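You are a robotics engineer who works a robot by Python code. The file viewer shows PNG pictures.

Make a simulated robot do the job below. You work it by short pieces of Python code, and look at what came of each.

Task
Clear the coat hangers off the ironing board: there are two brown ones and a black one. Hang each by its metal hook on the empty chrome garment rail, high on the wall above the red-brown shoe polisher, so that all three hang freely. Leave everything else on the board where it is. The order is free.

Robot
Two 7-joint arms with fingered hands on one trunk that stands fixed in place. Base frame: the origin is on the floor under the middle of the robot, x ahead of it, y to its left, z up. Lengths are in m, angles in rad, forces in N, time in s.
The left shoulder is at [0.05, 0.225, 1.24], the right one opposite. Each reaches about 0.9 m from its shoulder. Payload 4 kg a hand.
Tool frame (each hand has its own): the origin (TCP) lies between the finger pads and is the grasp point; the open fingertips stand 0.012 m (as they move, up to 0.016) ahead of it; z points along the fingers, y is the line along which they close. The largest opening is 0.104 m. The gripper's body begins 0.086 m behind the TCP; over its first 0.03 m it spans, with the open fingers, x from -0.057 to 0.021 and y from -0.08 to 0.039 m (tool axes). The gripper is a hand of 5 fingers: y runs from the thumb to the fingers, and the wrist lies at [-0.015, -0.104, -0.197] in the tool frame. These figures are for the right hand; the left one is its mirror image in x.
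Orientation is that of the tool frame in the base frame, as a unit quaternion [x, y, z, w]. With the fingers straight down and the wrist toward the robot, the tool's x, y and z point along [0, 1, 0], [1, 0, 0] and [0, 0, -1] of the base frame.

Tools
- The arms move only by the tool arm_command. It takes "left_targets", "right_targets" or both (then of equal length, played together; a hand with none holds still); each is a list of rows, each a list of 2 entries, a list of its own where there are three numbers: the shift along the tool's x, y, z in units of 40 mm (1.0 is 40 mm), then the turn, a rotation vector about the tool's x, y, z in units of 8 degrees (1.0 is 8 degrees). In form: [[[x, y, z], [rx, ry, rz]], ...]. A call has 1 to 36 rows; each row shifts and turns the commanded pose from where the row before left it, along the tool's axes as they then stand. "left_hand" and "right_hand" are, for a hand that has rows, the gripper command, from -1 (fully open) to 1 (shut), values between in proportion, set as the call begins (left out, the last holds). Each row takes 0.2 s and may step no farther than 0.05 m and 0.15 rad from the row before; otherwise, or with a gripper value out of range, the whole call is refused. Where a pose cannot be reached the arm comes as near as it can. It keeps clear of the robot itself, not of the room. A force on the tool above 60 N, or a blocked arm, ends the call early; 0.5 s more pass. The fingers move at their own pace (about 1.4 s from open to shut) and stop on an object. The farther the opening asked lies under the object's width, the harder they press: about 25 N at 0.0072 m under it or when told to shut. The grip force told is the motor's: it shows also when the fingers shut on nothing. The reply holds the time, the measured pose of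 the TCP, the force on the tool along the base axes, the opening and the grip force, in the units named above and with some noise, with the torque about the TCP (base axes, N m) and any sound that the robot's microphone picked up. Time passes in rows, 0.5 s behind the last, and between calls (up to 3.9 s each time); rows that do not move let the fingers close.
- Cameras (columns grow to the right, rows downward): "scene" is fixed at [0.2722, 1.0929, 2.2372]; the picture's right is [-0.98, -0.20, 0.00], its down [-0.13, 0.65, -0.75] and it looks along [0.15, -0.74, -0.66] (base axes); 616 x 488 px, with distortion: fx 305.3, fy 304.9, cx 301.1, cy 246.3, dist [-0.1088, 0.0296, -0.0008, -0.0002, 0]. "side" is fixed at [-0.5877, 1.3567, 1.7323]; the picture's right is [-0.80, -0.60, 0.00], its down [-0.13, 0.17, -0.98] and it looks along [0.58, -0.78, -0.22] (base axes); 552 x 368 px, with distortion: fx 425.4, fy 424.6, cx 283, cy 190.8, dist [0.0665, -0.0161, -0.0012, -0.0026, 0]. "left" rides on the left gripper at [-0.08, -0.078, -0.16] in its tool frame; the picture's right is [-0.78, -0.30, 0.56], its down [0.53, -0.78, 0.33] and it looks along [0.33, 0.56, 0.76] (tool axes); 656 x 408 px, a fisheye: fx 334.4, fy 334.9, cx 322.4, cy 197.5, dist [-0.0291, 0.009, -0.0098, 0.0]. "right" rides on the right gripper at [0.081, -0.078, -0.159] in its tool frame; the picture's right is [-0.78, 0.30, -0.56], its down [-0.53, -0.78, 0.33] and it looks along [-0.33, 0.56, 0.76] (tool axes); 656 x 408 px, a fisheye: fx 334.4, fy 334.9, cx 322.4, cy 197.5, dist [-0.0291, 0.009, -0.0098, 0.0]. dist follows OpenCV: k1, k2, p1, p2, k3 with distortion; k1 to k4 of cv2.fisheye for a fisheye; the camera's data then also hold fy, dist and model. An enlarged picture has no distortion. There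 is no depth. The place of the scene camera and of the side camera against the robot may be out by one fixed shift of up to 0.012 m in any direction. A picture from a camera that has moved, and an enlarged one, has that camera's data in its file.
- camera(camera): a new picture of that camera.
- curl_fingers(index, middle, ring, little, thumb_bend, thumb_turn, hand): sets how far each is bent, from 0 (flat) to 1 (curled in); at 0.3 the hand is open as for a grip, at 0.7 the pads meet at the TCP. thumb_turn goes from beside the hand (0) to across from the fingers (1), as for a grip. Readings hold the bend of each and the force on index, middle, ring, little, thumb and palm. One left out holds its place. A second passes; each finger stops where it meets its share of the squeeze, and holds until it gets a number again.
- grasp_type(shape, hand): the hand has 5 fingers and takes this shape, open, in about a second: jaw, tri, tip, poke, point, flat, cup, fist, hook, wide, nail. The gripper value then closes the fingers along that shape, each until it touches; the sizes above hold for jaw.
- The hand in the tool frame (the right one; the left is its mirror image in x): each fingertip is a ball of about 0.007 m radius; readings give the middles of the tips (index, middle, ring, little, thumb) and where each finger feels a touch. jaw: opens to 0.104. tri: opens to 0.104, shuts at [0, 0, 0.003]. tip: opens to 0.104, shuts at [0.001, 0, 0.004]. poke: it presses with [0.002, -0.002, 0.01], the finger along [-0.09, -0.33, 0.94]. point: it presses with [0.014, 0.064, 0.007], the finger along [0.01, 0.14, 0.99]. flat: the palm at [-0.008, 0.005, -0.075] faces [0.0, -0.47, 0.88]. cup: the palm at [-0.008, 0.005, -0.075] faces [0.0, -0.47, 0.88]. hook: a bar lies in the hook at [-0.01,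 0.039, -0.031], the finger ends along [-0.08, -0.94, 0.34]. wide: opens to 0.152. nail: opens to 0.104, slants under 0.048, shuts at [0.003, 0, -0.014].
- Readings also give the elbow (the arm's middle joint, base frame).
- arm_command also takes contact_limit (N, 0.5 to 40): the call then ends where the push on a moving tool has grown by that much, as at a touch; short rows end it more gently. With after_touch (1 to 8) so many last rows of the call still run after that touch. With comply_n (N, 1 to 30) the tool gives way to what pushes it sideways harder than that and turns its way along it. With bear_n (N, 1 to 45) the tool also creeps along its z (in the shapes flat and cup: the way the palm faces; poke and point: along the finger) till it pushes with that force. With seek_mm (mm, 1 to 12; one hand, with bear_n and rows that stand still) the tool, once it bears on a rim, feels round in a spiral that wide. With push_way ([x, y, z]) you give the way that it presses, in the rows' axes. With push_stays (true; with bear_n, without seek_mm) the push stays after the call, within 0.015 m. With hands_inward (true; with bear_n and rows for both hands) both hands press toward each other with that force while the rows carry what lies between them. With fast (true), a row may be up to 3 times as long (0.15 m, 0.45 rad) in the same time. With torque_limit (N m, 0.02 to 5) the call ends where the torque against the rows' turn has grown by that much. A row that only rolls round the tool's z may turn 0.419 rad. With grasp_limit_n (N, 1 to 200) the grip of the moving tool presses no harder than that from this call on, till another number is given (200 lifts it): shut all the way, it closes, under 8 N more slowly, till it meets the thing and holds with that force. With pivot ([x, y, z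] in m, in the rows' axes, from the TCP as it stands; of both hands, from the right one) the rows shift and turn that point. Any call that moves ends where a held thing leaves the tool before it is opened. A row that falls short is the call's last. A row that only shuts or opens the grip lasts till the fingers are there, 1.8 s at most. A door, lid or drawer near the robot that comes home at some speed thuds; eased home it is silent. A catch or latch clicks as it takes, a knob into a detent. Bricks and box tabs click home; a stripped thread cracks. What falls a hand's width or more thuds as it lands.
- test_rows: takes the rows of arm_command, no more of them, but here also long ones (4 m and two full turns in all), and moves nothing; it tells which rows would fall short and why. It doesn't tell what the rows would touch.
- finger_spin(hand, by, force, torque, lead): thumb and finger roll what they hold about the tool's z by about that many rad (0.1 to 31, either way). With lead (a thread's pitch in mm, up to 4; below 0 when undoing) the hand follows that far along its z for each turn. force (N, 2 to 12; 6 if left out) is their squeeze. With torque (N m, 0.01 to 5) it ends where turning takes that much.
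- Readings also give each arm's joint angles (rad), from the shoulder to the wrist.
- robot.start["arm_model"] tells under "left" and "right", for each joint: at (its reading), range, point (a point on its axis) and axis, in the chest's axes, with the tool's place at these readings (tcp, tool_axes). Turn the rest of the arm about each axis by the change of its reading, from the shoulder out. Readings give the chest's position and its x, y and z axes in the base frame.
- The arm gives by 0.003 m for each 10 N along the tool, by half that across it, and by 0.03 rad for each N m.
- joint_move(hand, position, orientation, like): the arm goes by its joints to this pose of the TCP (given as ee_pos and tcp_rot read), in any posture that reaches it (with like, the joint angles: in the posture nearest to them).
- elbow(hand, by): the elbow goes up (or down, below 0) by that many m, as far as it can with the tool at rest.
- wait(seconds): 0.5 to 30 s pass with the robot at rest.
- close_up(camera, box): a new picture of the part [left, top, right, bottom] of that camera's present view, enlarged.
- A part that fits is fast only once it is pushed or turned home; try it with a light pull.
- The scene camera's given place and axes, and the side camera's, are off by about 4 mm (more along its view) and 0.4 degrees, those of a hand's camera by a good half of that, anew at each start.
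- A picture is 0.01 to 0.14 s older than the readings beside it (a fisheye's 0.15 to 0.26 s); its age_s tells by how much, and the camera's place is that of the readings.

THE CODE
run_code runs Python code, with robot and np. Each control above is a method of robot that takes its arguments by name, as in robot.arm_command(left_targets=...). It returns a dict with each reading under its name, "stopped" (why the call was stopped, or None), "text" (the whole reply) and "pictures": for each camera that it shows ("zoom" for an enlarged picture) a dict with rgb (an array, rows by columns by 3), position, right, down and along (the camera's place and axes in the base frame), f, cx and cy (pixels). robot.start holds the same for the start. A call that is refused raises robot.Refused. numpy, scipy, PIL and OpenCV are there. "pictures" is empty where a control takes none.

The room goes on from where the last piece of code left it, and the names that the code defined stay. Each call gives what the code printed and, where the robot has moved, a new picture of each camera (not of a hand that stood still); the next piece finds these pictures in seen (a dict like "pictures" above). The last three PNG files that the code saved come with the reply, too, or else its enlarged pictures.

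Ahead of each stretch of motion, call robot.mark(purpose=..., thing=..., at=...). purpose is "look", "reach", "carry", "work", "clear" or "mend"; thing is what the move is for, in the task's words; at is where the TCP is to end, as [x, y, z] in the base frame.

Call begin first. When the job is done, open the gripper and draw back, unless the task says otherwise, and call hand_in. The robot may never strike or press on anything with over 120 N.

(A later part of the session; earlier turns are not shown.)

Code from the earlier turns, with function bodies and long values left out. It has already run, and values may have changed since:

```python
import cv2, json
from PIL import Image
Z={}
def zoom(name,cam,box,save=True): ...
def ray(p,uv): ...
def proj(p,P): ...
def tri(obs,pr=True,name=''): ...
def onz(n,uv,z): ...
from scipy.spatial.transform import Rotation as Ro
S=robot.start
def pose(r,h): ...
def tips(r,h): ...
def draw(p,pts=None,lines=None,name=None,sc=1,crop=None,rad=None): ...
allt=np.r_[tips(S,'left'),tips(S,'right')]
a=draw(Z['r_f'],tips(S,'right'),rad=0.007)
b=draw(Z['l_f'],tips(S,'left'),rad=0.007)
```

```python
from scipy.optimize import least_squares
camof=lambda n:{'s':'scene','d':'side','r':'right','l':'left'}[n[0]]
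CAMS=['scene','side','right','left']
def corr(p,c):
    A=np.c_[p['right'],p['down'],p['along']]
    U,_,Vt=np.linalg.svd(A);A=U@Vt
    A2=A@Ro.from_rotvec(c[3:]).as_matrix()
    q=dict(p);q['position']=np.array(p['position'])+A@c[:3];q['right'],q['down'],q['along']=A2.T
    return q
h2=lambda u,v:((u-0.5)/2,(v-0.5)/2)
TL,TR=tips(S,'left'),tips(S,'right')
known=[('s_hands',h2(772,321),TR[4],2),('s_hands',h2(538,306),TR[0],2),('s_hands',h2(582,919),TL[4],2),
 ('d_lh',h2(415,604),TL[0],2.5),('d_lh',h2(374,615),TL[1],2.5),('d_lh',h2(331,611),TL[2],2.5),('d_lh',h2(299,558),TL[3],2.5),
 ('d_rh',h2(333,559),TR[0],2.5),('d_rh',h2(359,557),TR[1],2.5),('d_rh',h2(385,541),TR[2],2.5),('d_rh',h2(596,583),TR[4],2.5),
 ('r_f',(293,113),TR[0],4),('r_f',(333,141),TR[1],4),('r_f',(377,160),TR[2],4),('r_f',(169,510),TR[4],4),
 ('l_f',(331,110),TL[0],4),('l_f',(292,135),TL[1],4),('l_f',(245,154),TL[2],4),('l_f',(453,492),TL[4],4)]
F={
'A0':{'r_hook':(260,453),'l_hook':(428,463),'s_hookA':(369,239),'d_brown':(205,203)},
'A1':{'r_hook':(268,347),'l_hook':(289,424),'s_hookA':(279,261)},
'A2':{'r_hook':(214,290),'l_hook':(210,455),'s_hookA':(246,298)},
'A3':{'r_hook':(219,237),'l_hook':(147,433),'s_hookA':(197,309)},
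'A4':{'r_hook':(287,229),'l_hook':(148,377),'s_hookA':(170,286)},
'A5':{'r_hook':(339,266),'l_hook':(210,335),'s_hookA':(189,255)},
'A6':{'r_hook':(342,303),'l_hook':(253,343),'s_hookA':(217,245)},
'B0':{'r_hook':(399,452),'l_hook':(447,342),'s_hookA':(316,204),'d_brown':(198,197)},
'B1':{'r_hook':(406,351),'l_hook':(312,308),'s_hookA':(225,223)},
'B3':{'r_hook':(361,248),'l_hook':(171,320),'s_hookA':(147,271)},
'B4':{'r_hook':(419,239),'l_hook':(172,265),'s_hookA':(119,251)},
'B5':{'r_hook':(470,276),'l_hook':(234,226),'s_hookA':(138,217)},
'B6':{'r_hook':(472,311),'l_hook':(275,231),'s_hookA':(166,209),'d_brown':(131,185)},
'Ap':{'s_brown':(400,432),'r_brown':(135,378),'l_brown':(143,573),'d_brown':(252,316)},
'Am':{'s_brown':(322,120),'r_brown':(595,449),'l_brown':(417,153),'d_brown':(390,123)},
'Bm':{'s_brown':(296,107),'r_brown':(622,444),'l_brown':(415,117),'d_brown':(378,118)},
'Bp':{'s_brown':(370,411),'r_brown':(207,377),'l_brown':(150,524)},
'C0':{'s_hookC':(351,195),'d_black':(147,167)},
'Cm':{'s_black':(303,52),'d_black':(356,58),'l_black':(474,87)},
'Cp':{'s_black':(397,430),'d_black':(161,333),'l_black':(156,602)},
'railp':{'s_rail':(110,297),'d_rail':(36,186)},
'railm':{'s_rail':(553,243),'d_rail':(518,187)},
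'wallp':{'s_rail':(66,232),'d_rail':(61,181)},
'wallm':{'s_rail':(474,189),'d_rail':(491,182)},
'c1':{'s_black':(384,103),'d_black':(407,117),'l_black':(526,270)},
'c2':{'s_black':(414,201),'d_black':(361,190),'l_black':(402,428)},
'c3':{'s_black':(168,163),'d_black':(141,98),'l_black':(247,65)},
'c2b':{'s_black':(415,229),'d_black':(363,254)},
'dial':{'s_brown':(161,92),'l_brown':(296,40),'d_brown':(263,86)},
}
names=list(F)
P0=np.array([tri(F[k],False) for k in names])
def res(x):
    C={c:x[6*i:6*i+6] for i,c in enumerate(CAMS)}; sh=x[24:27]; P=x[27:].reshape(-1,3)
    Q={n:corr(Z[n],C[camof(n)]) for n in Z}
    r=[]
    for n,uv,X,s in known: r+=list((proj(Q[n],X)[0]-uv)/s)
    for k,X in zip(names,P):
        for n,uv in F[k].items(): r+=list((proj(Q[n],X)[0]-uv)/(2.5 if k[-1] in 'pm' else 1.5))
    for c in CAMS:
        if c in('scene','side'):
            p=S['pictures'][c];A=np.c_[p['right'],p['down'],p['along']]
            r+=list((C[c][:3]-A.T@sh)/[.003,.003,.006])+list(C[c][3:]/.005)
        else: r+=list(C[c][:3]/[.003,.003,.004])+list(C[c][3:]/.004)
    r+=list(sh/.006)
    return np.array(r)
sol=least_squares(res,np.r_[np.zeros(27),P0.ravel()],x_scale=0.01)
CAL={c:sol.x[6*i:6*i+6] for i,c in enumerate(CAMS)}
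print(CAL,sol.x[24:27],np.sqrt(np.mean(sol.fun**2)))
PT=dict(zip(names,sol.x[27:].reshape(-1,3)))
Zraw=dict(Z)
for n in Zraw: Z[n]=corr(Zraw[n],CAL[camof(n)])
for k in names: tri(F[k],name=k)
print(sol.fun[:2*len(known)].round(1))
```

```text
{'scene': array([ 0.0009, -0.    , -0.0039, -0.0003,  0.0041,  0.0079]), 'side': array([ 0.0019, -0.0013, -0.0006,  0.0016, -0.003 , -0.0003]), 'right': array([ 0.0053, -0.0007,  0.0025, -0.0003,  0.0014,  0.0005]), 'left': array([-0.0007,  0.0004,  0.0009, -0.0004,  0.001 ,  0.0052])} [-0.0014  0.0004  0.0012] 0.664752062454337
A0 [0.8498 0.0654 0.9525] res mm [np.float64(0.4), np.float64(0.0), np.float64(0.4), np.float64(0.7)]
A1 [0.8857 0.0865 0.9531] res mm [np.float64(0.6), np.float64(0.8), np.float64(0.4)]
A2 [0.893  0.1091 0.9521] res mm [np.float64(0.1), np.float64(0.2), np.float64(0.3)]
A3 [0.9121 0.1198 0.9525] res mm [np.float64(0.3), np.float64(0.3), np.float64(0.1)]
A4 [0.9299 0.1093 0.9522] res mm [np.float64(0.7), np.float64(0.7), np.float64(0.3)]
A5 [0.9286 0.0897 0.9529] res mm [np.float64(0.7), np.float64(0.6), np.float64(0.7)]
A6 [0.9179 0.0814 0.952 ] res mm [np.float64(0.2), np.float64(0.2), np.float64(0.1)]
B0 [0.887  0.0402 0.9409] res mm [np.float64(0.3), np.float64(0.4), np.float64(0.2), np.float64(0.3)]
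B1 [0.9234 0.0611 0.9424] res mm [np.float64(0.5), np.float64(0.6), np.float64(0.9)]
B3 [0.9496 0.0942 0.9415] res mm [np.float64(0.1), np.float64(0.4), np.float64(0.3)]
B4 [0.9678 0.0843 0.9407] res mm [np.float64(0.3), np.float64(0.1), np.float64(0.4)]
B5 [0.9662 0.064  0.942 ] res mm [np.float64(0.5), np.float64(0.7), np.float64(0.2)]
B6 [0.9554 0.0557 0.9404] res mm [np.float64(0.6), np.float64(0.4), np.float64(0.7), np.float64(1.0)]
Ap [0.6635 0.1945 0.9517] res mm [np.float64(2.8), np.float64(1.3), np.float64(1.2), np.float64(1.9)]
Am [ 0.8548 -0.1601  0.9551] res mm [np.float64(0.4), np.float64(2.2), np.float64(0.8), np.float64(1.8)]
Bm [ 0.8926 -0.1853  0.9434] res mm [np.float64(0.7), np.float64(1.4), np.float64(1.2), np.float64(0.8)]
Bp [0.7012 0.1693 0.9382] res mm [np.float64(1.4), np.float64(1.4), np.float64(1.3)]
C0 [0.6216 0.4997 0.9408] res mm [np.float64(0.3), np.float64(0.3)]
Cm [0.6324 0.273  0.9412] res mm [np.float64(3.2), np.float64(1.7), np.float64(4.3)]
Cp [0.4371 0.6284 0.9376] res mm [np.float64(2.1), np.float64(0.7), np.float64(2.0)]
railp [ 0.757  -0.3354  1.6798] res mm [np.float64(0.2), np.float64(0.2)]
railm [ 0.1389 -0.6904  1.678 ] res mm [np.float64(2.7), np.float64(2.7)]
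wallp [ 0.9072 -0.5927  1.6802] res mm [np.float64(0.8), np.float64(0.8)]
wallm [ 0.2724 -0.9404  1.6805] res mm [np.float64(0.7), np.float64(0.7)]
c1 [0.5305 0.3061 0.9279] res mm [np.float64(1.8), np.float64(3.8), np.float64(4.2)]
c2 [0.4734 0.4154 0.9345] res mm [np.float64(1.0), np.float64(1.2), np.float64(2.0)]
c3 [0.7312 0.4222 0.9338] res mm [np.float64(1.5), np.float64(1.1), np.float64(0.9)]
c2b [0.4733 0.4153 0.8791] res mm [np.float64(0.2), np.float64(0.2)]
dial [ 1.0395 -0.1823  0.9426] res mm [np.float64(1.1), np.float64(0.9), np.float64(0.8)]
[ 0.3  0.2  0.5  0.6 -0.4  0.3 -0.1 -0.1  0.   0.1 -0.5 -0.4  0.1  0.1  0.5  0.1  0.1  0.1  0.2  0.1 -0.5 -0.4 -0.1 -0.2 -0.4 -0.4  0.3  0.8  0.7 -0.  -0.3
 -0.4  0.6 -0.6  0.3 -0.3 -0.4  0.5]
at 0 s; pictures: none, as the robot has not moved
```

```python
def zoomc(name,cam,box,save=False):
    r=robot.close_up(camera=cam,box=box)
    p=r['pictures']['zoom']; Zraw[name]=p; Z[name]=corr(p,CAL[cam])
    if save: Image.fromarray(p['rgb']).save(name+'.png')
    return Z[name]
zoomc('r_rail','right',[560,0,656,150],True)
zoomc('d_railp','side',[260,85,320,125]);zoomc('d_railm','side',[375,85,435,125])
zoomc('s_railp','scene',[235,100,295,145]);zoomc('s_railm','scene',[340,90,400,135])
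Image.fromarray(np.hstack([Z['d_railp']['rgb'],Z['d_railm']['rgb']])).save('a.png')
Image.fromarray(np.hstack([Z['s_railp']['rgb'],Z['s_railm']['rgb']])).save('b.png')
for n in ['r_rail','d_railp','d_railm','s_railp','s_railm']: print(n,Z[n]['f'],Z[n]['cx'],Z[n]['cy'],proj(Z[n],np.array([PT[k] for k in ['railp','wallp','railm','wallm']])).round(0).tolist())
```

```text
r_rail 333.4 -59.1 714.8 [[492.0, 404.0], [457.0, 581.0], [-2198.0, -2288.0], [1984.0, 2560.0]]
d_railp 3925.5 211.2 976.3 [[102.0, 212.0], [171.0, 199.0], [1461.0, 219.0], [1387.0, 202.0]]
d_railm 3952.3 -850.7 978.6 [[-961.0, 209.0], [-891.0, 196.0], [408.0, 216.0], [333.0, 199.0]]
s_railp 3039.3 677.5 1504.7 [[258.0, 360.0], [134.0, 173.0], [1528.0, 201.0], [1300.0, 50.0]]
s_railm 2972.8 -385.0 1585.9 [[-795.0, 466.0], [-917.0, 283.0], [447.0, 311.0], [224.0, 163.0]]
at 0 s; pictures: r_rail.png, a.png, b.png
```

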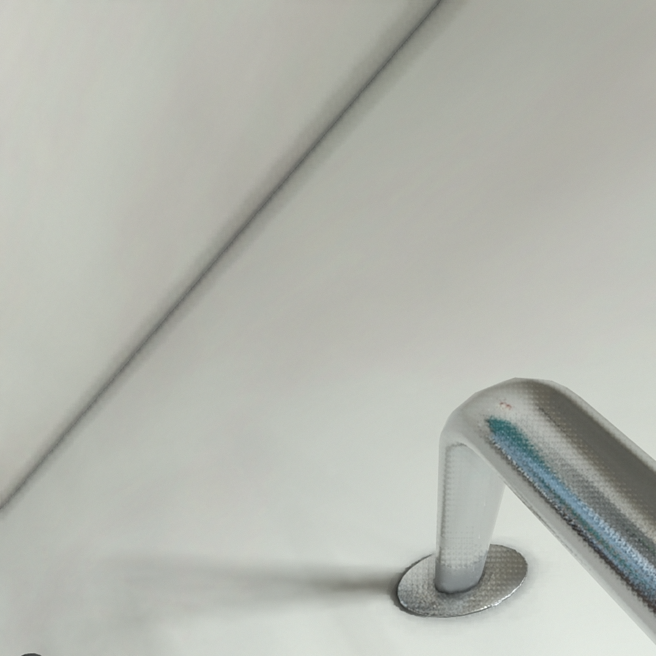

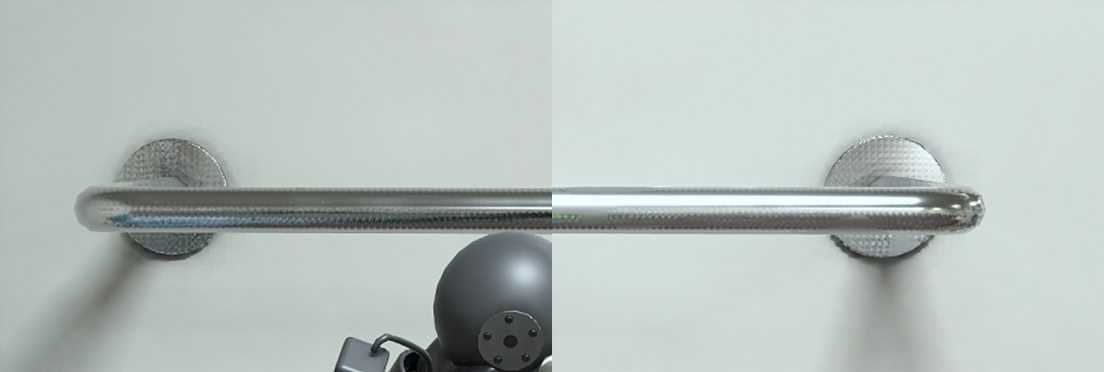

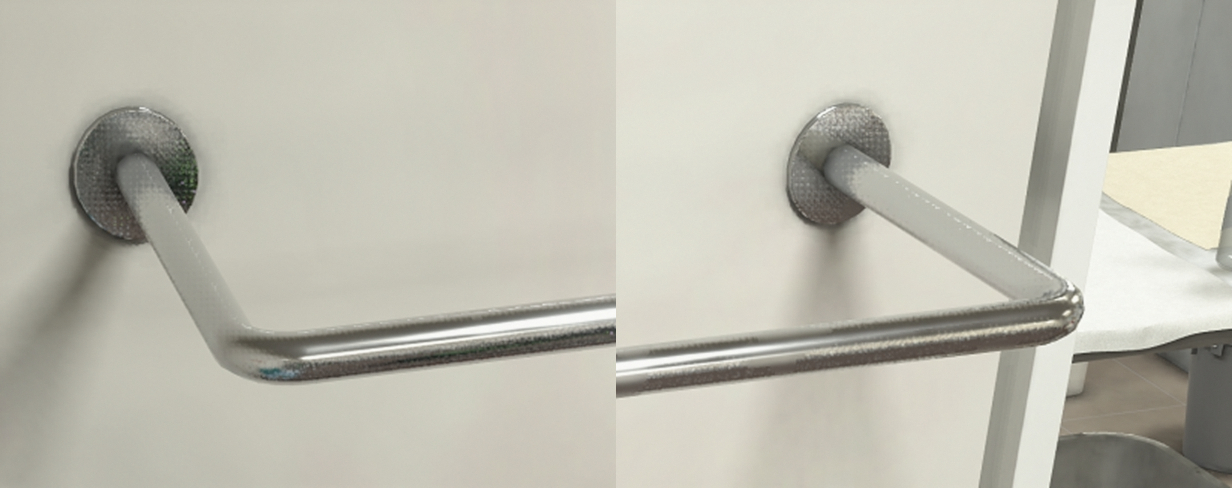

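```python
from scipy.ndimage import map_coordinates, gaussian_filter
def edge_refine(p,q,nrm,w=5,sig=1.0):
    g=gaussian_filter(p['rgb'].astype(float),(sig,sig,0))
    t=np.arange(-w,w+.01,.25); tn=np.array([-nrm[1],nrm[0]]); prof=0
    for s in range(-6,7):
        xy=np.array(q)+s*tn+t[:,None]*np.array(nrm)
        prof=prof+np.stack([map_coordinates(g[...,c],[xy[:,1],xy[:,0]],order=1,mode='nearest') for c in range(3)],1)
    d=np.linalg.norm(np.gradient(prof,axis=0),axis=1); i=d.argmax()
    return np.array(q)+t[i]*np.array(nrm)
E=[('d_railp',(300,187),(0,1)),('d_railp',(300,233),(0,1)),('d_railp',(420,187),(0,1)),('d_railp',(420,233),(0,1)),
('d_railm',(30,187),(0,1)),('d_railm',(30,234),(0,1)),('d_railm',(230,188),(0,1)),('d_railm',(230,235),(0,1)),
('s_railp',(400,321),(.12,.99)),('s_railp',(400,373),(.12,.99)),('s_railp',(600,296),(.12,.99)),('s_railp',(600,348),(.12,.99)),
('s_railm',(20,346),(.12,.99)),('s_railm',(20,395),(.12,.99)),('s_railm',(350,304),(.12,.99)),('s_railm',(350,355),(.12,.99)),
('r_rail',(590,407),(-.63,.77)),('r_rail',(645,452),(-.63,.77)),('r_rail',(530,511),(-.73,.68)),('r_rail',(640,631),(-.73,.68))]
E=[(n,edge_refine(Z[n],q,m,3)) for n,q,m in E]
print([(n,q.round(1).tolist()) for n,q in E])
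def rail_res(x,E,Zs=None):
    d,z,yaw,rad=x; a=np.array([np.cos(yaw),np.sin(yaw),0]); nn=np.array([-a[1],a[0],0]); P=np.array([.5,-.48,z])+d*nn
    r=[]
    for n,q in E:
        o,dd=ray((Zs or Z)[n],q); m=np.cross(a,dd); m/=np.linalg.norm(m); r.append(abs((P-o)@m)-rad)
    return np.array(r)*1000
s=least_squares(rail_res,[0,1.679,0.52,.0125],args=(E,)); print(s.x,s.fun.round(1),np.degrees(s.x[2]))
print('flange',tri({'r_rail':(463,580),'d_railp':(173,198),'s_railp':(135,174)}),tri({'d_railm':(336,197),'s_railm':(223,164)}))
def rodfit(n,P1,P2,rad,ts,w=4):
    p=Z[n]; out=[]
    for t in ts:
        P=P1+(P2-P1)*t; q=proj(p,P)[0]; q2=proj(p,P+(P2-P1)*.01)[0]; tn=(q2-q)/np.linalg.norm(q2-q); nm=np.array([-tn[1],tn[0]])
        dd=P-p['position']; m=np.cross(P2-P1,dd); m/=np.linalg.norm(m)
        for sg in(1,-1):
            qq=proj(p,P+sg*rad*m)[0]
            if 8<qq[0]<p['rgb'].shape[1]-8 and 8<qq[1]<p['rgb'].shape[0]-8: out.append((n,edge_refine(p,qq,nm,w,0.7)))
    return out
def hanger_lines(c,R,g):
    L,H,rb=g[:3]
    # frame: x=w (hook-opening side), y=u (to hook), z=n ; origin = middle of the bar
    ang=np.arctan2(H-rb,L)+np.arcsin(rb/np.hypot(L,H-rb))*-1
    th=np.linspace(-np.pi/2,np.pi/2-ang,8)
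    arc=np.c_[L+rb*np.cos(th),rb+rb*np.sin(th)]
    body=np.r_[[[0,H]],arc[::-1],arc*[-1,1],[[0,H]]]
    hook=np.array([[0,0],[0,.0416],[-.0159,.0594],[-.0155,.0812],[.0026,.0913],[.0188,.0803],[.0206,.0669]])+[0,H]
    f=lambda a:c+np.c_[a,np.zeros(len(a))]@R.T
    return f(body),f(hook)
def frame_from(ap,pe,me):
    w=(me-pe); w/=np.linalg.norm(w); mid=(me+pe)/2; u=ap-mid; u-=w*(u@w); print('len',np.linalg.norm(me-pe),'h',np.linalg.norm(u),'off',(ap-mid)@w); u/=np.linalg.norm(u)
    return np.c_[w,u,np.cross(w,u)]
for k in 'ABC': print(k,frame_from(PT[k+'0'],PT[k+'p'],PT[k+'m']).T)
```

```text
[('d_railp', [300.0, 187.5]), ('d_railp', [300.0, 232.5]), ('d_railp', [420.0, 187.5]), ('d_railp', [420.0, 232.5]), ('d_railm', [30.0, 186.8]), ('d_railm', [30.0, 233.2]), ('d_railm', [230.0, 187.8]), ('d_railm', [230.0, 233.5]), ('s_railp', [400.4, 324.0]), ('s_railp', [399.6, 370.0]), ('s_railp', [600.4, 299.0]), ('s_railp', [599.6, 345.0]), ('s_railm', [19.9, 345.0]), ('s_railm', [20.0, 395.0]), ('s_railm', [350.4, 307.0]), ('s_railm', [349.9, 354.3]), ('r_rail', [591.1, 405.7]), ('r_rail', [645.2, 451.8]), ('r_rail', [530.4, 510.7]), ('r_rail', [641.5, 629.6])]
[0.0082 1.6806 0.5028 0.0118] [ 0.6 -0.5  0.8 -0.8  0.4 -0.3  0.2 -0.6 -1.9 -0.6 -1.3 -0.8  0.8  0.5  0.2  0.4  0.1  0.1  1.4  1.4] 28.80579633135816
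 [ 0.9045 -0.5903  1.6813] res mm [np.float64(1.6), np.float64(0.6), np.float64(1.4)]
 [ 0.2721 -0.9416  1.6806] res mm [np.float64(1.1), np.float64(1.1)]
flange [ 0.9045 -0.5903  1.6813] [ 0.2721 -0.9416  1.6806]
len 0.4034231627851028 h 0.10293165412010342 off 0.0008550133367289774
A [[ 0.4749 -0.88    0.0063]
 [ 0.88    0.4748 -0.0105]
 [ 0.0062  0.0105  0.9999]]
len 0.40364863603034556 h 0.10219005295350886 off 0.00029602661405465507
B [[ 0.4747 -0.8801  0.0107]
 [ 0.8801  0.4748  0.0046]
 [-0.0091  0.0072  0.9999]]
len 0.4062056085361047 h 0.09938476448222944 off -0.000686675120226778
C [[ 0.4864 -0.8737  0.008 ]
 [ 0.8736  0.4865  0.0121]
 [-0.0145  0.0011  0.9999]]
at 0 s; pictures: none, as the robot has not moved
```

```python
RAIL=dict(yaw=np.radians(29.0),z=1.6806)
ra=np.array([np.cos(RAIL['yaw']),np.sin(RAIL['yaw']),0]); rn=np.array([-ra[1],ra[0],0]); rP=np.array([.5,-.48,1.6806])+.0082*rn
zoomc('r_b2','right',[36,95,140,175]);zoomc('r_b3','right',[135,95,240,180]);zoomc('l_b2','left',[440,130,530,245]);zoomc('l_b3','left',[450,62,545,150])
HG={}
for k,H in zip('ABC',(.116,.116,.113)):
    R=frame_from(PT[k+'0'],PT[k+'p'],PT[k+'m']); HG[k]=[PT[k+'0']-R[:,1]*H,R,[.189,H,.013]]
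L=lambda ks:[l for k in ks for l in hanger_lines(*HG[k])]
a=draw(Z['r_b2'],lines=L('AB'));b=draw(Z['r_b3'],lines=L('AB'));Image.fromarray(np.hstack([a,b])).save('a.png')
a=draw(Z['l_b2'],lines=L('AB'));b=draw(Z['l_b3'],lines=L('AB'));Image.fromarray(np.hstack([a,b])).save('b.png')
a=draw(Z['l_black'],lines=L('C'));b=cv2.resize(draw(Z['s_black'],lines=L('C'),sc=2),(828,656));Image.fromarray(np.hstack([a,b])).save('c.png')
```

```text
len 0.4034231627851028 h 0.10293165412010342 off 0.0008550133367289774
len 0.40364863603034556 h 0.10219005295350886 off 0.00029602661405465507
len 0.4062056085361047 h 0.09938476448222944 off -0.000686675120226778
at 0 s; pictures: a.png, b.png, c.png
```

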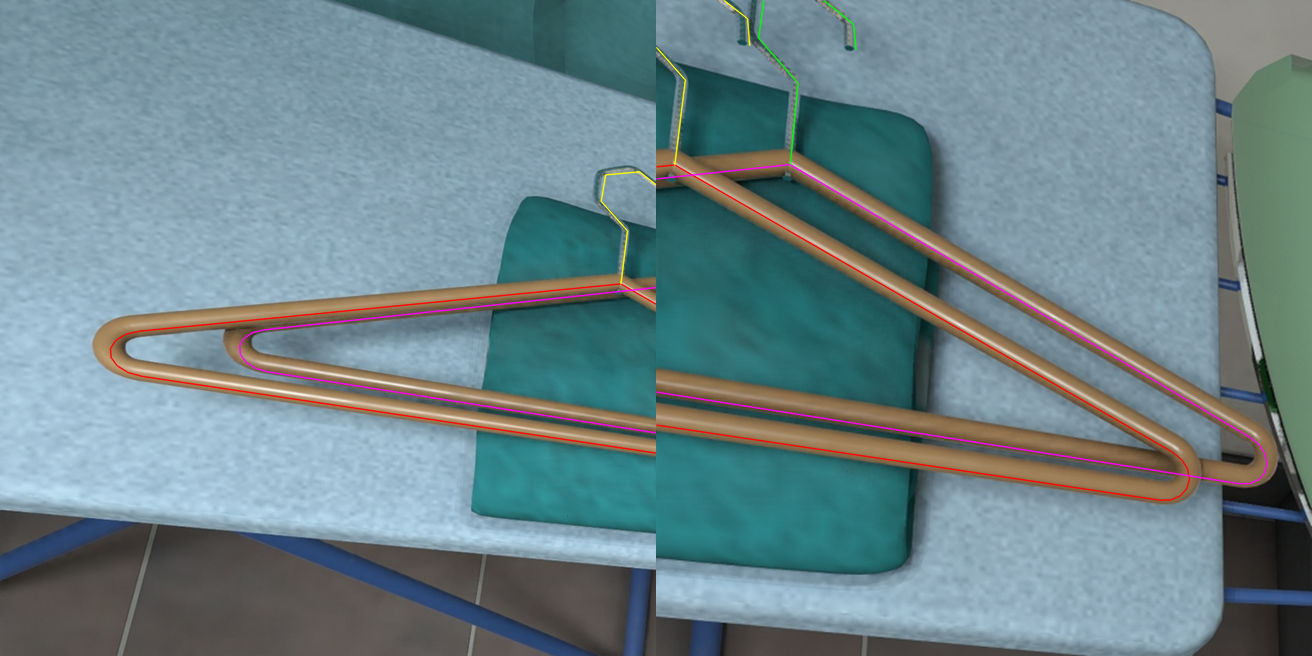

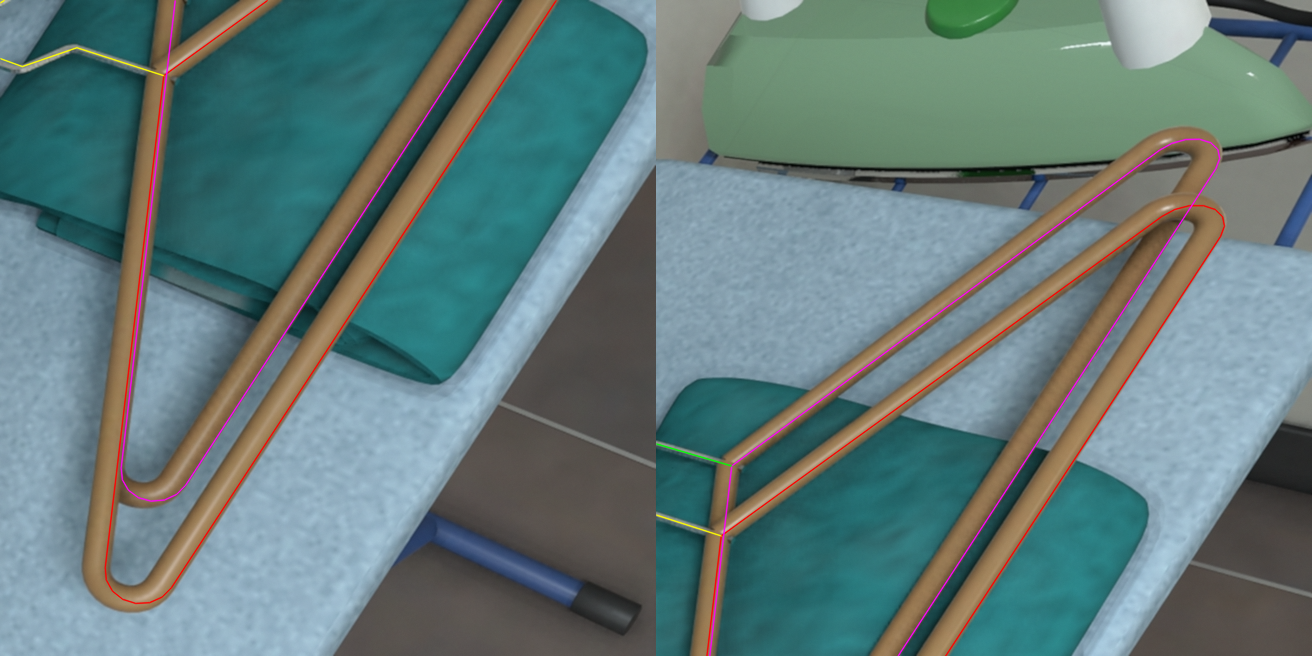

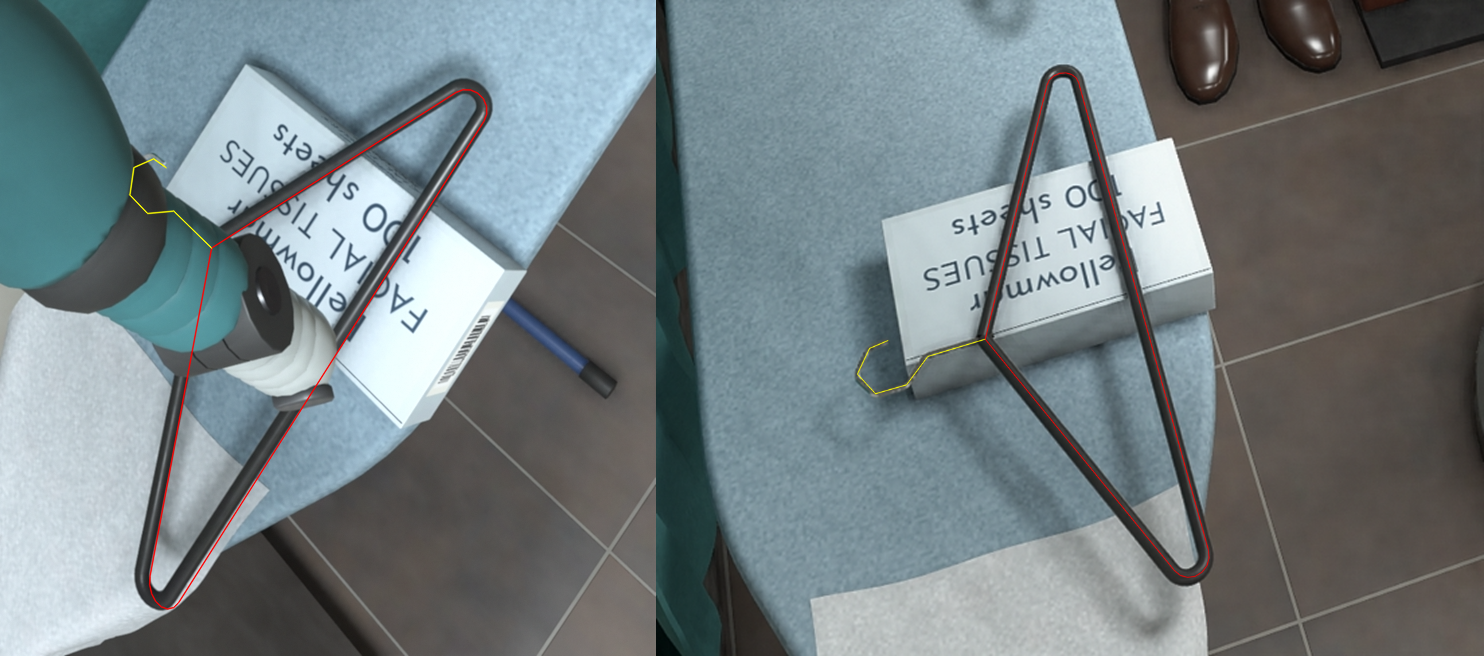

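```python
def rods(c,R,g):
    b,_=hanger_lines(c,R,g)
    return {'arm_w':(b[0],b[1]),'bar':(b[9],b[8]),'arm_p':(b[0],b[16])}
def linedist(n,q,P1,P2):
    o,d=ray(Z[n],q); m=np.cross(P2-P1,d); m/=np.linalg.norm(m); return abs((P1-o)@m)
def fit_hanger(k,views,pts,rad=.006,fixg=False,iters=(7,4,3),use=('arm_w','bar','arm_p'),ts=np.linspace(.1,.9,9)):
    c,R,g=HG[k]; g=list(g)
    for w in iters:
        Ed=[]
        for n in views:
            for rn_,(P1,P2) in rods(c,R,g).items():
                if rn_ in use: Ed+=[(rn_,)+e for e in rodfit(n,P1,P2,rad,ts,w)]
        def un(x): return c+x[:3],R@Ro.from_rotvec(x[3:6]).as_matrix(),[g[0],g[1]+x[6],g[2]+x[7]],rad+x[8]
        def f(x):
            c2,R2,g2,r2=un(x); rd=rods(c2,R2,g2); hk=hanger_lines(c2,R2,g2)[1]
            r=[(linedist(n,q,*rd[a])-r2)*1000 for a,n,q in Ed]
            for n,uv,i in pts:
                o,d=ray(Z[n],uv); v=hk[i]-o; r+=list(2000*(v-d*(v@d)))
            return np.r_[r,x[6:9]*(1e5 if fixg else 50)]
        s=least_squares(f,np.zeros(9),loss='soft_l1',f_scale=.6,x_scale=.01)
        c,R,g,rad=un(s.x)
    HG[k]=[c,R,g]; print(k,c,'\n',R.T,np.array(g),'rad',round(rad,4),'med res',np.median(abs(s.fun)).round(2),len(Ed))
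for k in 'AB':
    HG[k][0]=HG[k][0]+HG[k][1][:,1]*.004; HG[k][2]=[.191,.112,.012]
    fit_hanger(k,['r_b2','r_b3','l_b2','l_b3','s_brown'],[(n,uv,0) for n,uv in F[k+'0'].items()],iters=(4,3,3))
HG['C'][2]=[.191,.112,.012]
fit_hanger('C',['l_black','s_black','d_black'],[(n,uv,0) for n,uv in F['C0'].items()],rad=.005)
def loc(k,P): c,R,g=HG[k]; return (np.array(P)-c)@R
for k in 'AB': print(np.array([loc(k,PT[k+str(i)]) for i in range(7) if k+str(i) in PT]))
print('B in A',loc('A',HG['B'][0]))
zc=HG['C'][0][2]
print(np.array([loc('C',onz('s_hookC',q,zc)) for q in [(351,195),(245,225),(210,280),(151,299),(116,265),(138,213),(172,201)]]))
print('box',np.array([loc('C',PT[k]) for k in ['c1','c2','c3','c2b']]))
a=draw(Z['r_b2'],lines=L('AB'));b=draw(Z['r_b3'],lines=L('AB'));Image.fromarray(np.hstack([a,b])).save('a.png')
a=draw(Z['l_black'],lines=L('C'));b=cv2.resize(draw(Z['d_black'],lines=L('C'),sc=2),(973,656));Image.fromarray(np.hstack([a,b])).save('c.png')
T={'t_near_p':{'r_b2':(473,511),'l_b2':(438,382),'s_brown':(419,335),'d_brown':(362,303)},
   't_far_p':{'r_b2':(528,197),'l_brown':(65,373),'s_brown':(170,396),'d_brown':(84,291)}}
for k in T: P=tri(T[k],name=k); print(loc('A',P),loc('B',P))
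for n,q in [('r_b3',(915,420)),('r_b3',(905,560)),('r_b3',(928,250))]: P=onz(n,(q[0]-656,q[1]),.933); print(loc('A',P),loc('B',P))
for n,q in [('r_b2',(478,430)),('r_b2',(490,320)),('l_b2',(300,300))]: P=onz(n,q,.933); print(loc('A',P),loc('B',P))
for n,q in [('r_b2',(100,520)),('r_b2',(600,565)),('r_b3',(500,650)),('r_b3',(565,300))]: P=onz(n,q,.875); print('board',P,loc('A',P),loc('B',P))
```

```text
A [0.7522 0.0114 0.9522] 
 [[ 0.4835 -0.8752 -0.0136]
 [ 0.8753  0.4835  0.0051]
 [ 0.0021 -0.0144  0.9999]] [0.191  0.1123 0.0129] rad 0.0052 med res 0.34 173
B [ 0.7892 -0.0135  0.9408] 
 [[ 0.4807 -0.8768 -0.0117]
 [ 0.8769  0.4808 -0.0001]
 [ 0.0057 -0.0102  0.9999]] [0.191  0.1126 0.0132] rad 0.0053 med res 0.4 176
C [0.525  0.4451 0.9416] 
 [[ 0.4844 -0.8747 -0.0177]
 [ 0.8746  0.4846 -0.0107]
 [ 0.0179 -0.0103  0.9998]] [0.191  0.1125 0.0133] rad 0.0052 med res 0.65 162
[[ 0.0001  0.1115 -0.0004]
 [-0.0011  0.1536 -0.0003]
 [-0.0174  0.1707 -0.0012]
 [-0.0176  0.1924 -0.0008]
 [ 0.0003  0.2032 -0.0014]
 [ 0.0168  0.1922  0.0004]
 [ 0.0188  0.1788 -0.0007]]
[[-0.0001  0.1114  0.0005]
 [-0.001   0.1536  0.0012]
 [-0.0173  0.1925  0.0005]
 [ 0.0001  0.2037  0.    ]
 [ 0.017   0.1922  0.0015]
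 [ 0.019   0.1791  0.0003]]
B in A [ 0.0399  0.0203 -0.0109]
[[-0.0016  0.1112  0.0012]
 [-0.0007  0.1527  0.0016]
 [-0.0181  0.1692  0.0015]
 [-0.0185  0.1918  0.0017]
 [-0.0009  0.2027  0.0021]
 [ 0.0172  0.1916  0.0024]
 [ 0.0179  0.1783  0.0022]]
box [[ 0.125  -0.0637 -0.0125]
 [ 0.0012 -0.0588 -0.0078]
 [ 0.1201  0.1696 -0.004 ]
 [ 0.0021 -0.059  -0.063 ]]
t_near_p [0.6943 0.0491 0.8999] res mm [np.float64(1.5), np.float64(3.7), np.float64(2.0), np.float64(3.6)]
[-0.0603 -0.0326 -0.0529] [-0.1001 -0.0531 -0.0421]
t_far_p [0.901  0.1571 0.8952] res mm [np.float64(1.8), np.float64(0.8), np.float64(1.0), np.float64(2.3)]
[-0.0548  0.2005 -0.0587] [-0.0953  0.1801 -0.0467]
[ 0.0934  0.0253 -0.018 ] [ 0.0535  0.0051 -0.0072]
[ 0.0922 -0.0392 -0.0177] [ 0.0525 -0.0593 -0.0072]
[ 0.0953  0.1096 -0.0184] [ 0.0551  0.0895 -0.0072]
[-0.0603  0.0036 -0.02  ] [-0.1001 -0.017  -0.009 ]
[-0.0627  0.0784 -0.0204] [-0.1027  0.0578 -0.009 ]
[-0.0627  0.0206 -0.0201] [-0.1026 -0.     -0.009 ]
board [0.6048 0.1734 0.875 ] [-0.212  -0.0511 -0.0798] [-0.2518 -0.0719 -0.0688]
board [ 0.7099 -0.0183  0.875 ] [ 0.0065 -0.0517 -0.0768] [-0.0332 -0.0718 -0.0662]
board [ 0.8132 -0.1936  0.875 ] [ 0.21   -0.0461 -0.0741] [ 0.1702 -0.0655 -0.0638]
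board [ 1.0058 -0.1269  0.875 ] [ 0.2448  0.1548 -0.0746] [ 0.2043  0.1354 -0.0634]
at 0 s; pictures: a.png, c.png
```

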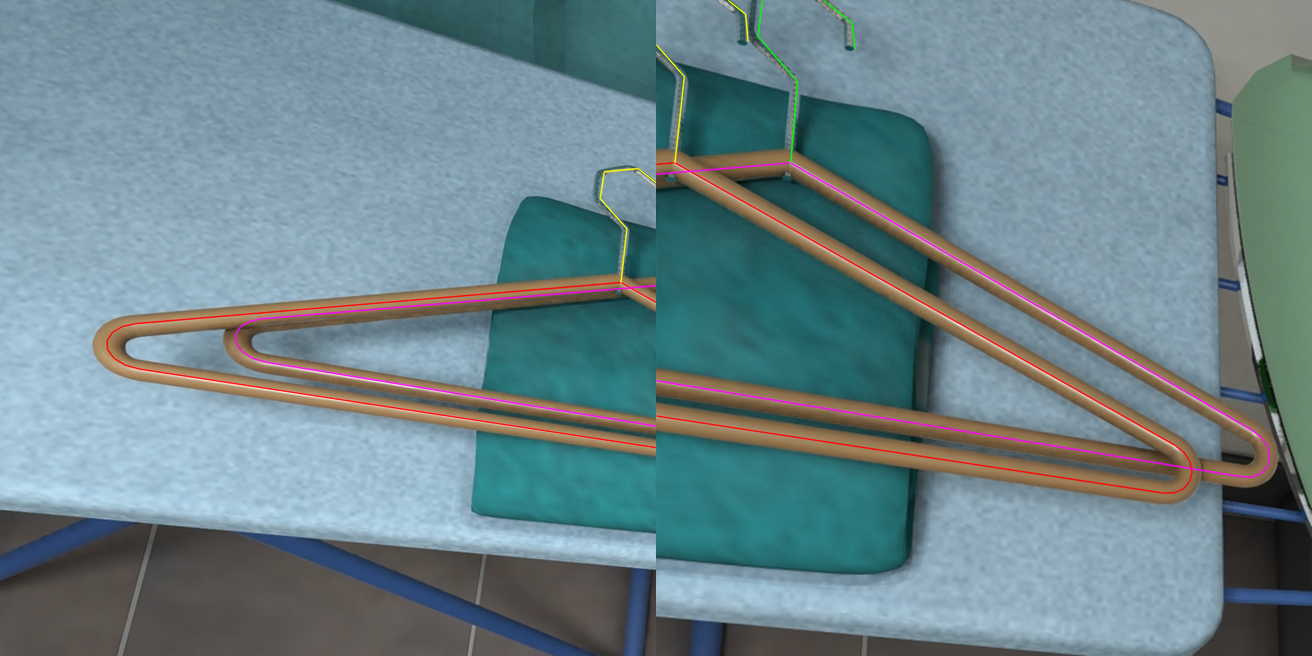

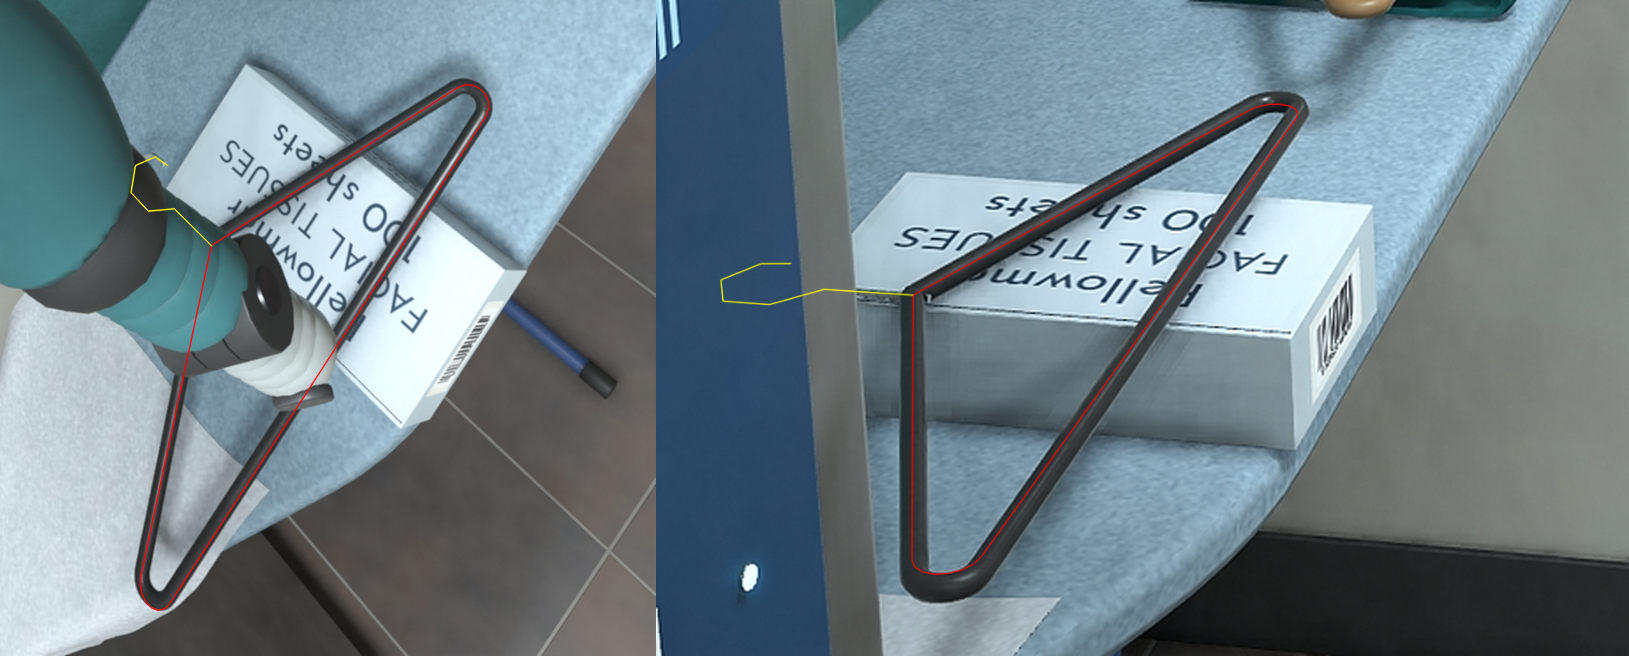

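```python
AM=S['arm_model']['right']; CH=np.array([0,0,1.24])
def fk(q,M=AM):
    R=np.eye(3);t=np.zeros(3);pts=[];axs=[]
    for i in range(7):
        a=np.array(M['axis'][i]);a=a/np.linalg.norm(a);p=np.array(M['point'][i])
        pts.append(R@p+t+CH);axs.append(R@a)
        Ri=Ro.from_rotvec(a*(q[i]-M['at'][i])).as_matrix()
        t=R@(p-Ri@p)+t;R=R@Ri
    return R@np.array(M['tcp'])+t+CH,R@np.array(M['tool_axes']).T,np.array(pts),np.array(axs)
LIM=np.array(AM['range'])
def ik(p,R,q0,wq=0.01):
    def f(q):
        a,b,_,_=fk(q); return np.r_[(a-p)*5,Ro.from_matrix(R@b.T).as_rotvec(),wq*(q-q0)]
    s=least_squares(f,np.clip(q0,LIM[:,0]+.051,LIM[:,1]-.051),bounds=(LIM[:,0]+.05,LIM[:,1]-.05))
    return s.x,np.linalg.norm(s.fun[:6])
def grasp_pose(k,w0,th,zrod=-.001,yaw=0):
    c,Rh,g=HG[k]; w,u,n=Rh.T; th=np.radians(th)
    R=np.c_[-w,np.cos(th)*u+np.sin(th)*n,np.sin(th)*u-np.cos(th)*n]
    R=R@Ro.from_rotvec([0,np.radians(yaw),0]).as_matrix()
    return c+w0*w-zrod*R[:,2],R
UP=np.array([0,0,1.]); RH=np.c_[-rn,UP,np.cross(-rn,UP)]
def inhand(k,p,R): c,Rh,g=HG[k]; return R.T@(c-p),R.T@Rh
def tcp_for(ih,s,wu,Rh=RH):
    # rail centre lies at (w,u) in the hanger's frame
    c=rP+s*ra-Rh[:,0]*wu[0]-Rh[:,1]*wu[1]; R=Rh@ih[1].T
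    return c-R@ih[0],R
def rows_between(p0,R0,poses):
    rows=[]
    for p,R in poses:
        rows.append([(R0.T@(p-p0)/.04).tolist(),(Ro.from_matrix(R0.T@R).as_rotvec()/np.radians(8)).tolist()]); p0,R0=p,R
    return rows
p0,R0=pose(S,'right'); q=np.array(S['right_joint angles'])
from scipy.spatial.transform import Slerp
def lin(a,b,N):
    sl=Slerp([0,1],Ro.from_matrix([a[1],b[1]])); return [(a[0]+(b[0]-a[0])*t,sl(t).as_matrix()) for t in np.linspace(0,1,N+1)[1:]]
cur=(p0,R0); chain=[]
for k,w0,s_ in [('A',.112,.10),('B',.072,-.03),('C',.142,-.16)]:
    G=grasp_pose(k,w0,45); H=tcp_for(inhand(k,*G),s_,(0,.186))
    for nm,T_ in ((k+' grasp',G),(k+' hang',H)):
        for p,R in lin(cur,T_,15): q,e=ik(p,R,q)
        cur=T_; chain.append(T_); print(nm,T_[0],q.round(2),round(e,4),'elbow',fk(q)[2][3].round(2),'wrist',fk(q)[2][5].round(2))
print(robot.test_rows(right_targets=rows_between(p0,R0,chain[:4]))['text'])
print(robot.test_rows(right_targets=rows_between(p0,R0,[chain[0],chain[4],chain[2],chain[5]]))['text'])
print(tri({'s_hands':(600,310),'s_hands':(600,310)},False) if 0 else '')
```

```text
A grasp [ 0.8069 -0.0863  0.9499] [ 1.01  0.4  -1.14  0.97  0.26  0.01  0.8 ] 0.0001 elbow [ 0.33 -0.34  1.07] wrist [ 0.63 -0.2   1.01]
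A hang [ 0.6384 -0.522   1.4953] [ 1.19  0.72 -0.25  0.82  0.43  1.05  0.91] 0.0001 elbow [ 0.3  -0.45  1.16] wrist [ 0.59 -0.57  1.28]
B grasp [ 0.8244 -0.0763  0.9393] [ 1.05  0.32 -1.18  0.81  0.25  0.08  0.82] 0.0001 elbow [ 0.35 -0.32  1.08] wrist [ 0.64 -0.19  1.  ]
B hang [ 0.5053 -0.55    1.4953] [0.7  0.91 0.13 1.38 0.58 0.82 0.89] 0.0 elbow [ 0.2  -0.5   1.09] wrist [ 0.46 -0.59  1.28]
C grasp [0.5944 0.3212 0.9383] [ 0.68 -0.35 -1.09  1.04 -0.74 -0.64  1.24] 0.0004 elbow [ 0.26 -0.09  1.  ] wrist [0.42 0.2  1.01]
C hang [ 0.4255 -0.6743  1.4953] [ 0.85  0.79  0.66  1.15 -0.3   0.92  1.67] 0.0001 elbow [ 0.24 -0.48  1.1 ] wrist [ 0.38 -0.72  1.28]
every row is in reach
right fingertips at the last pose, as now bent (base frame): [[0.468, -0.563, 1.538], [0.476, -0.578, 1.539], [0.482, -0.594, 1.536], [0.479, -0.613, 1.521], [0.543, -0.529, 1.454]]
every row is in reach
right fingertips at the last pose, as now bent (base frame): [[0.388, -0.687, 1.538], [0.396, -0.702, 1.539], [0.402, -0.718, 1.536], [0.399, -0.737, 1.521], [0.463, -0.653, 1.454]]
at 0 s; pictures: scene, side
```

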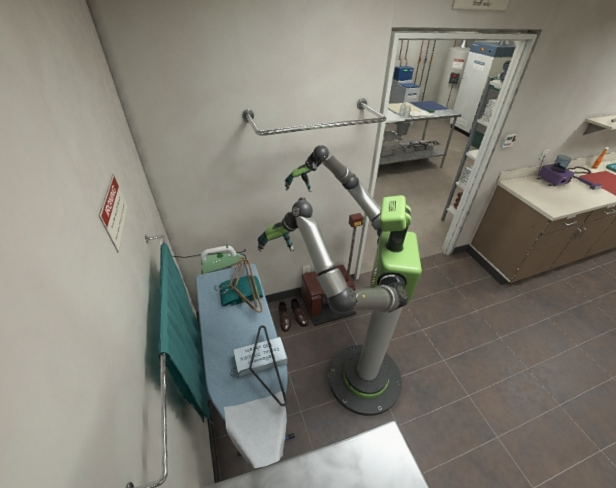

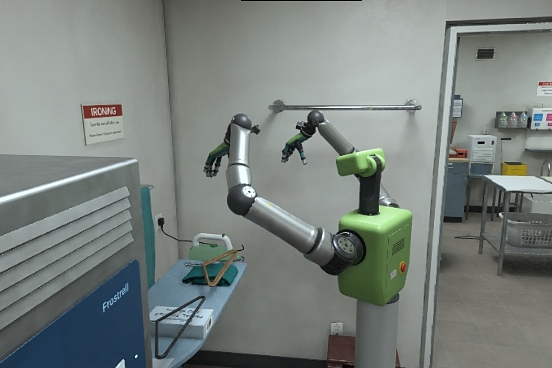

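```python
HOOK=np.array([[0,0],[-.0005,.0415],[-.0175,.0585],[-.0175,.0803],[0,.0913],[.017,.0803],[.0188,.0668]])
def hanger_lines(c,R,g):
    L_,H,rb=g[:3]
    ang=np.arctan2(H-rb,L_)-np.arcsin(rb/np.hypot(L_,H-rb))
    th=np.linspace(-np.pi/2,np.pi/2-ang,8); arc=np.c_[L_+rb*np.cos(th),rb+rb*np.sin(th)]
    body=np.r_[[[0,H]],arc[::-1],arc*[-1,1],[[0,H]]]; f=lambda a:c+np.c_[a,np.zeros(len(a))]@R.T
    return f(body),f(HOOK+[0,H])
CMD=[np.array([.5385,-.2252,1.443]),np.array([[0,1,0],[1,0,0],[0,0,-1.]])]
def bez(P,t):
    P=[np.array(x,float) for x in P]
    while len(P)>1: P=[a+(b-a)*t for a,b in zip(P[:-1],P[1:])]
    return P[0]
def curve(ctrl,Ra,Rb,r0=0,r1=1,vmax=.042,wmax=.12,ramp=2.5):
    ts=np.linspace(0,1,401); P=np.array([bez(ctrl,t) for t in ts])
    sm=np.clip((ts-r0)/(r1-r0),0,1); sm=sm*sm*(3-2*sm)
    rv=Ro.from_matrix(Ra.T@Rb).as_rotvec()
    d=np.hypot(np.linalg.norm(np.diff(P,axis=0),axis=1)/vmax,np.diff(sm)*np.linalg.norm(rv)/wmax*.9); cum=np.r_[0,np.cumsum(d)]
    N=int(np.ceil(cum[-1]+ramp)); k=np.arange(N)+.5; v=np.minimum(1,np.minimum(k,N-k)/ramp); sN=np.cumsum(v)/v.sum()*cum[-1]
    tt=np.interp(sN,cum,ts)
    return [(bez(ctrl,t),Ra@Ro.from_rotvec(rv*np.interp(t,ts,sm)).as_matrix()) for t in tt]
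def show(r,h='right'):
    for k in ['ee_pos','force','ft_torque','finger_gap','grasp_force','finger forces','fingertips','joint angles','elbow']: print(k,np.array(r[h+'_'+k]).tolist())
    p,R=pose(r,h); print('t',r['time'],'stopped',r['stopped'],'err to cmd',(p-CMD[0])*1000,np.degrees(Ro.from_matrix(R@CMD[1].T).as_rotvec()))
    for l in r['text'].split('\n'):
        if not l.startswith(('left_','right_','chest','time')) or 'touch' in l: print('>>',l)
def go(poses,**kw):
    global last
    rows=rows_between(CMD[0],CMD[1],poses)
    last=robot.arm_command(right_targets=rows,**kw)
    CMD[0],CMD[1]=poses[-1] if not last['stopped'] else pose(last,'right')
    show(last); return last
def test(poses): print(len(poses),robot.test_rows(right_targets=rows_between(CMD[0],CMD[1],poses))['text'].split('\n')[0])
snr=lambda P:np.c_[(np.atleast_2d(P)-rP)@ra,(np.atleast_2d(P)-rP)@rn,np.atleast_2d(P)[:,2]]
o,d=ray(corr(S['pictures']['scene'],CAL['scene']),(356,215))
for nn_ in(-.28,-.2,-.1): t=(nn_-(o-rP)@rn)/(d@rn); print('polisher post top',snr(o+t*d))
G=grasp_pose('A',.112,45); pre=G[0]-.045*G[1][:,2]
path=curve([CMD[0],CMD[0]+[.06,.02,-.12],pre-.12*G[1][:,2],pre],CMD[1],G[1],0,.9)
test(path)
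robot.mark(purpose='reach',thing='top brown coat hanger',at=G[0].tolist())
go(path,right_hand=.2)
```

```text
polisher post top [[-0.4714 -0.28    0.8263]]
polisher post top [[-0.4244 -0.2     0.8905]]
polisher post top [[-0.3656 -0.1     0.9708]]
18 every row is in reach
ee_pos [0.7785, -0.1019, 0.9806]
force [0.6, 0.2, -0.4]
ft_torque [0.0, -0.02, 0.01]
finger_gap 0.043
grasp_force 0.0
finger forces [0.1, 0.0, 0.0, 0.1, 0.1, 0.1]
fingertips [[0.0072, 0.0279, 0.004], [-0.0115, 0.0284, 0.0042], [-0.0264, 0.0287, -0.0003], [-0.0427, 0.0306, -0.0123], [0.0001, -0.029, 0.0031]]
joint angles [0.995, 0.532, -1.136, 1.211, 0.175, -0.101, 0.922]
elbow [0.3178, -0.3884, 1.0804]
t 4.0 stopped None err to cmd [-0.6405  0.2616 -0.9815] [-0.0155 -0.0244  0.1513]
>> right joints allow a turn about the tool's z of: [3.316, -1.745]
at 4 s; pictures: scene, right, side
```

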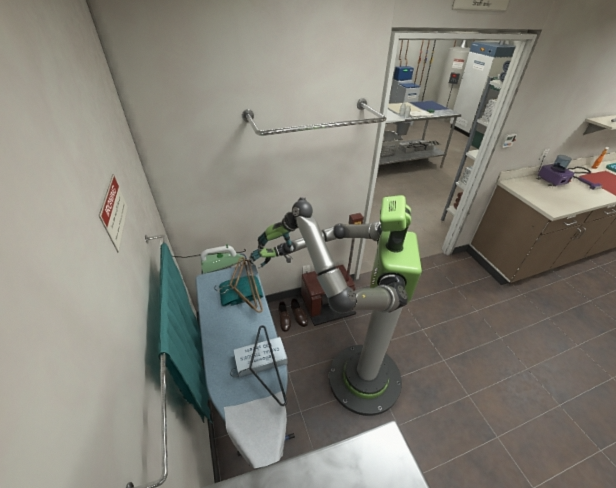

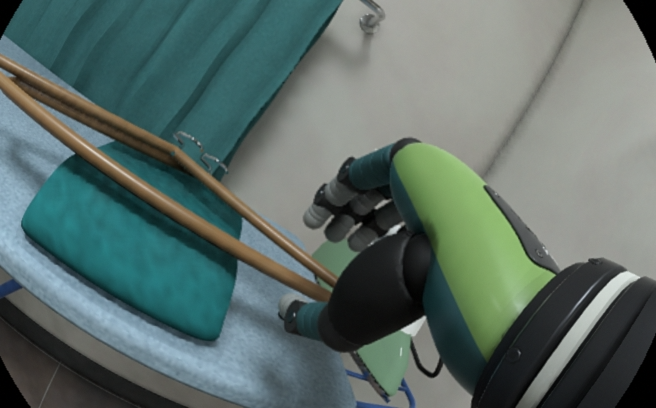

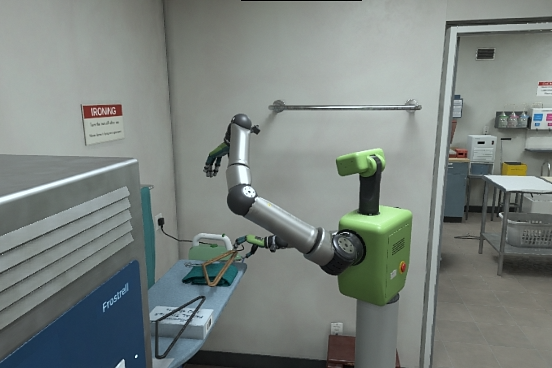

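```python
zoomc('r_p1','right',[120,100,400,380])
zoomc('l_p1','left',[470,30,600,160])
zoomc('d_p1','side',[195,225,287,287])
tp=tips(last,'right')
draw(Z['r_p1'],tp,L('AB'),'a',sc=2,rad=.007)
draw(Z['l_p1'],tp,L('AB'),'b',sc=1,rad=.007)
draw(Z['d_p1'],tp,L('AB'),'c',sc=2,rad=.007)
```

```text
at 4 s; pictures: a.png, b.png, c.png
```

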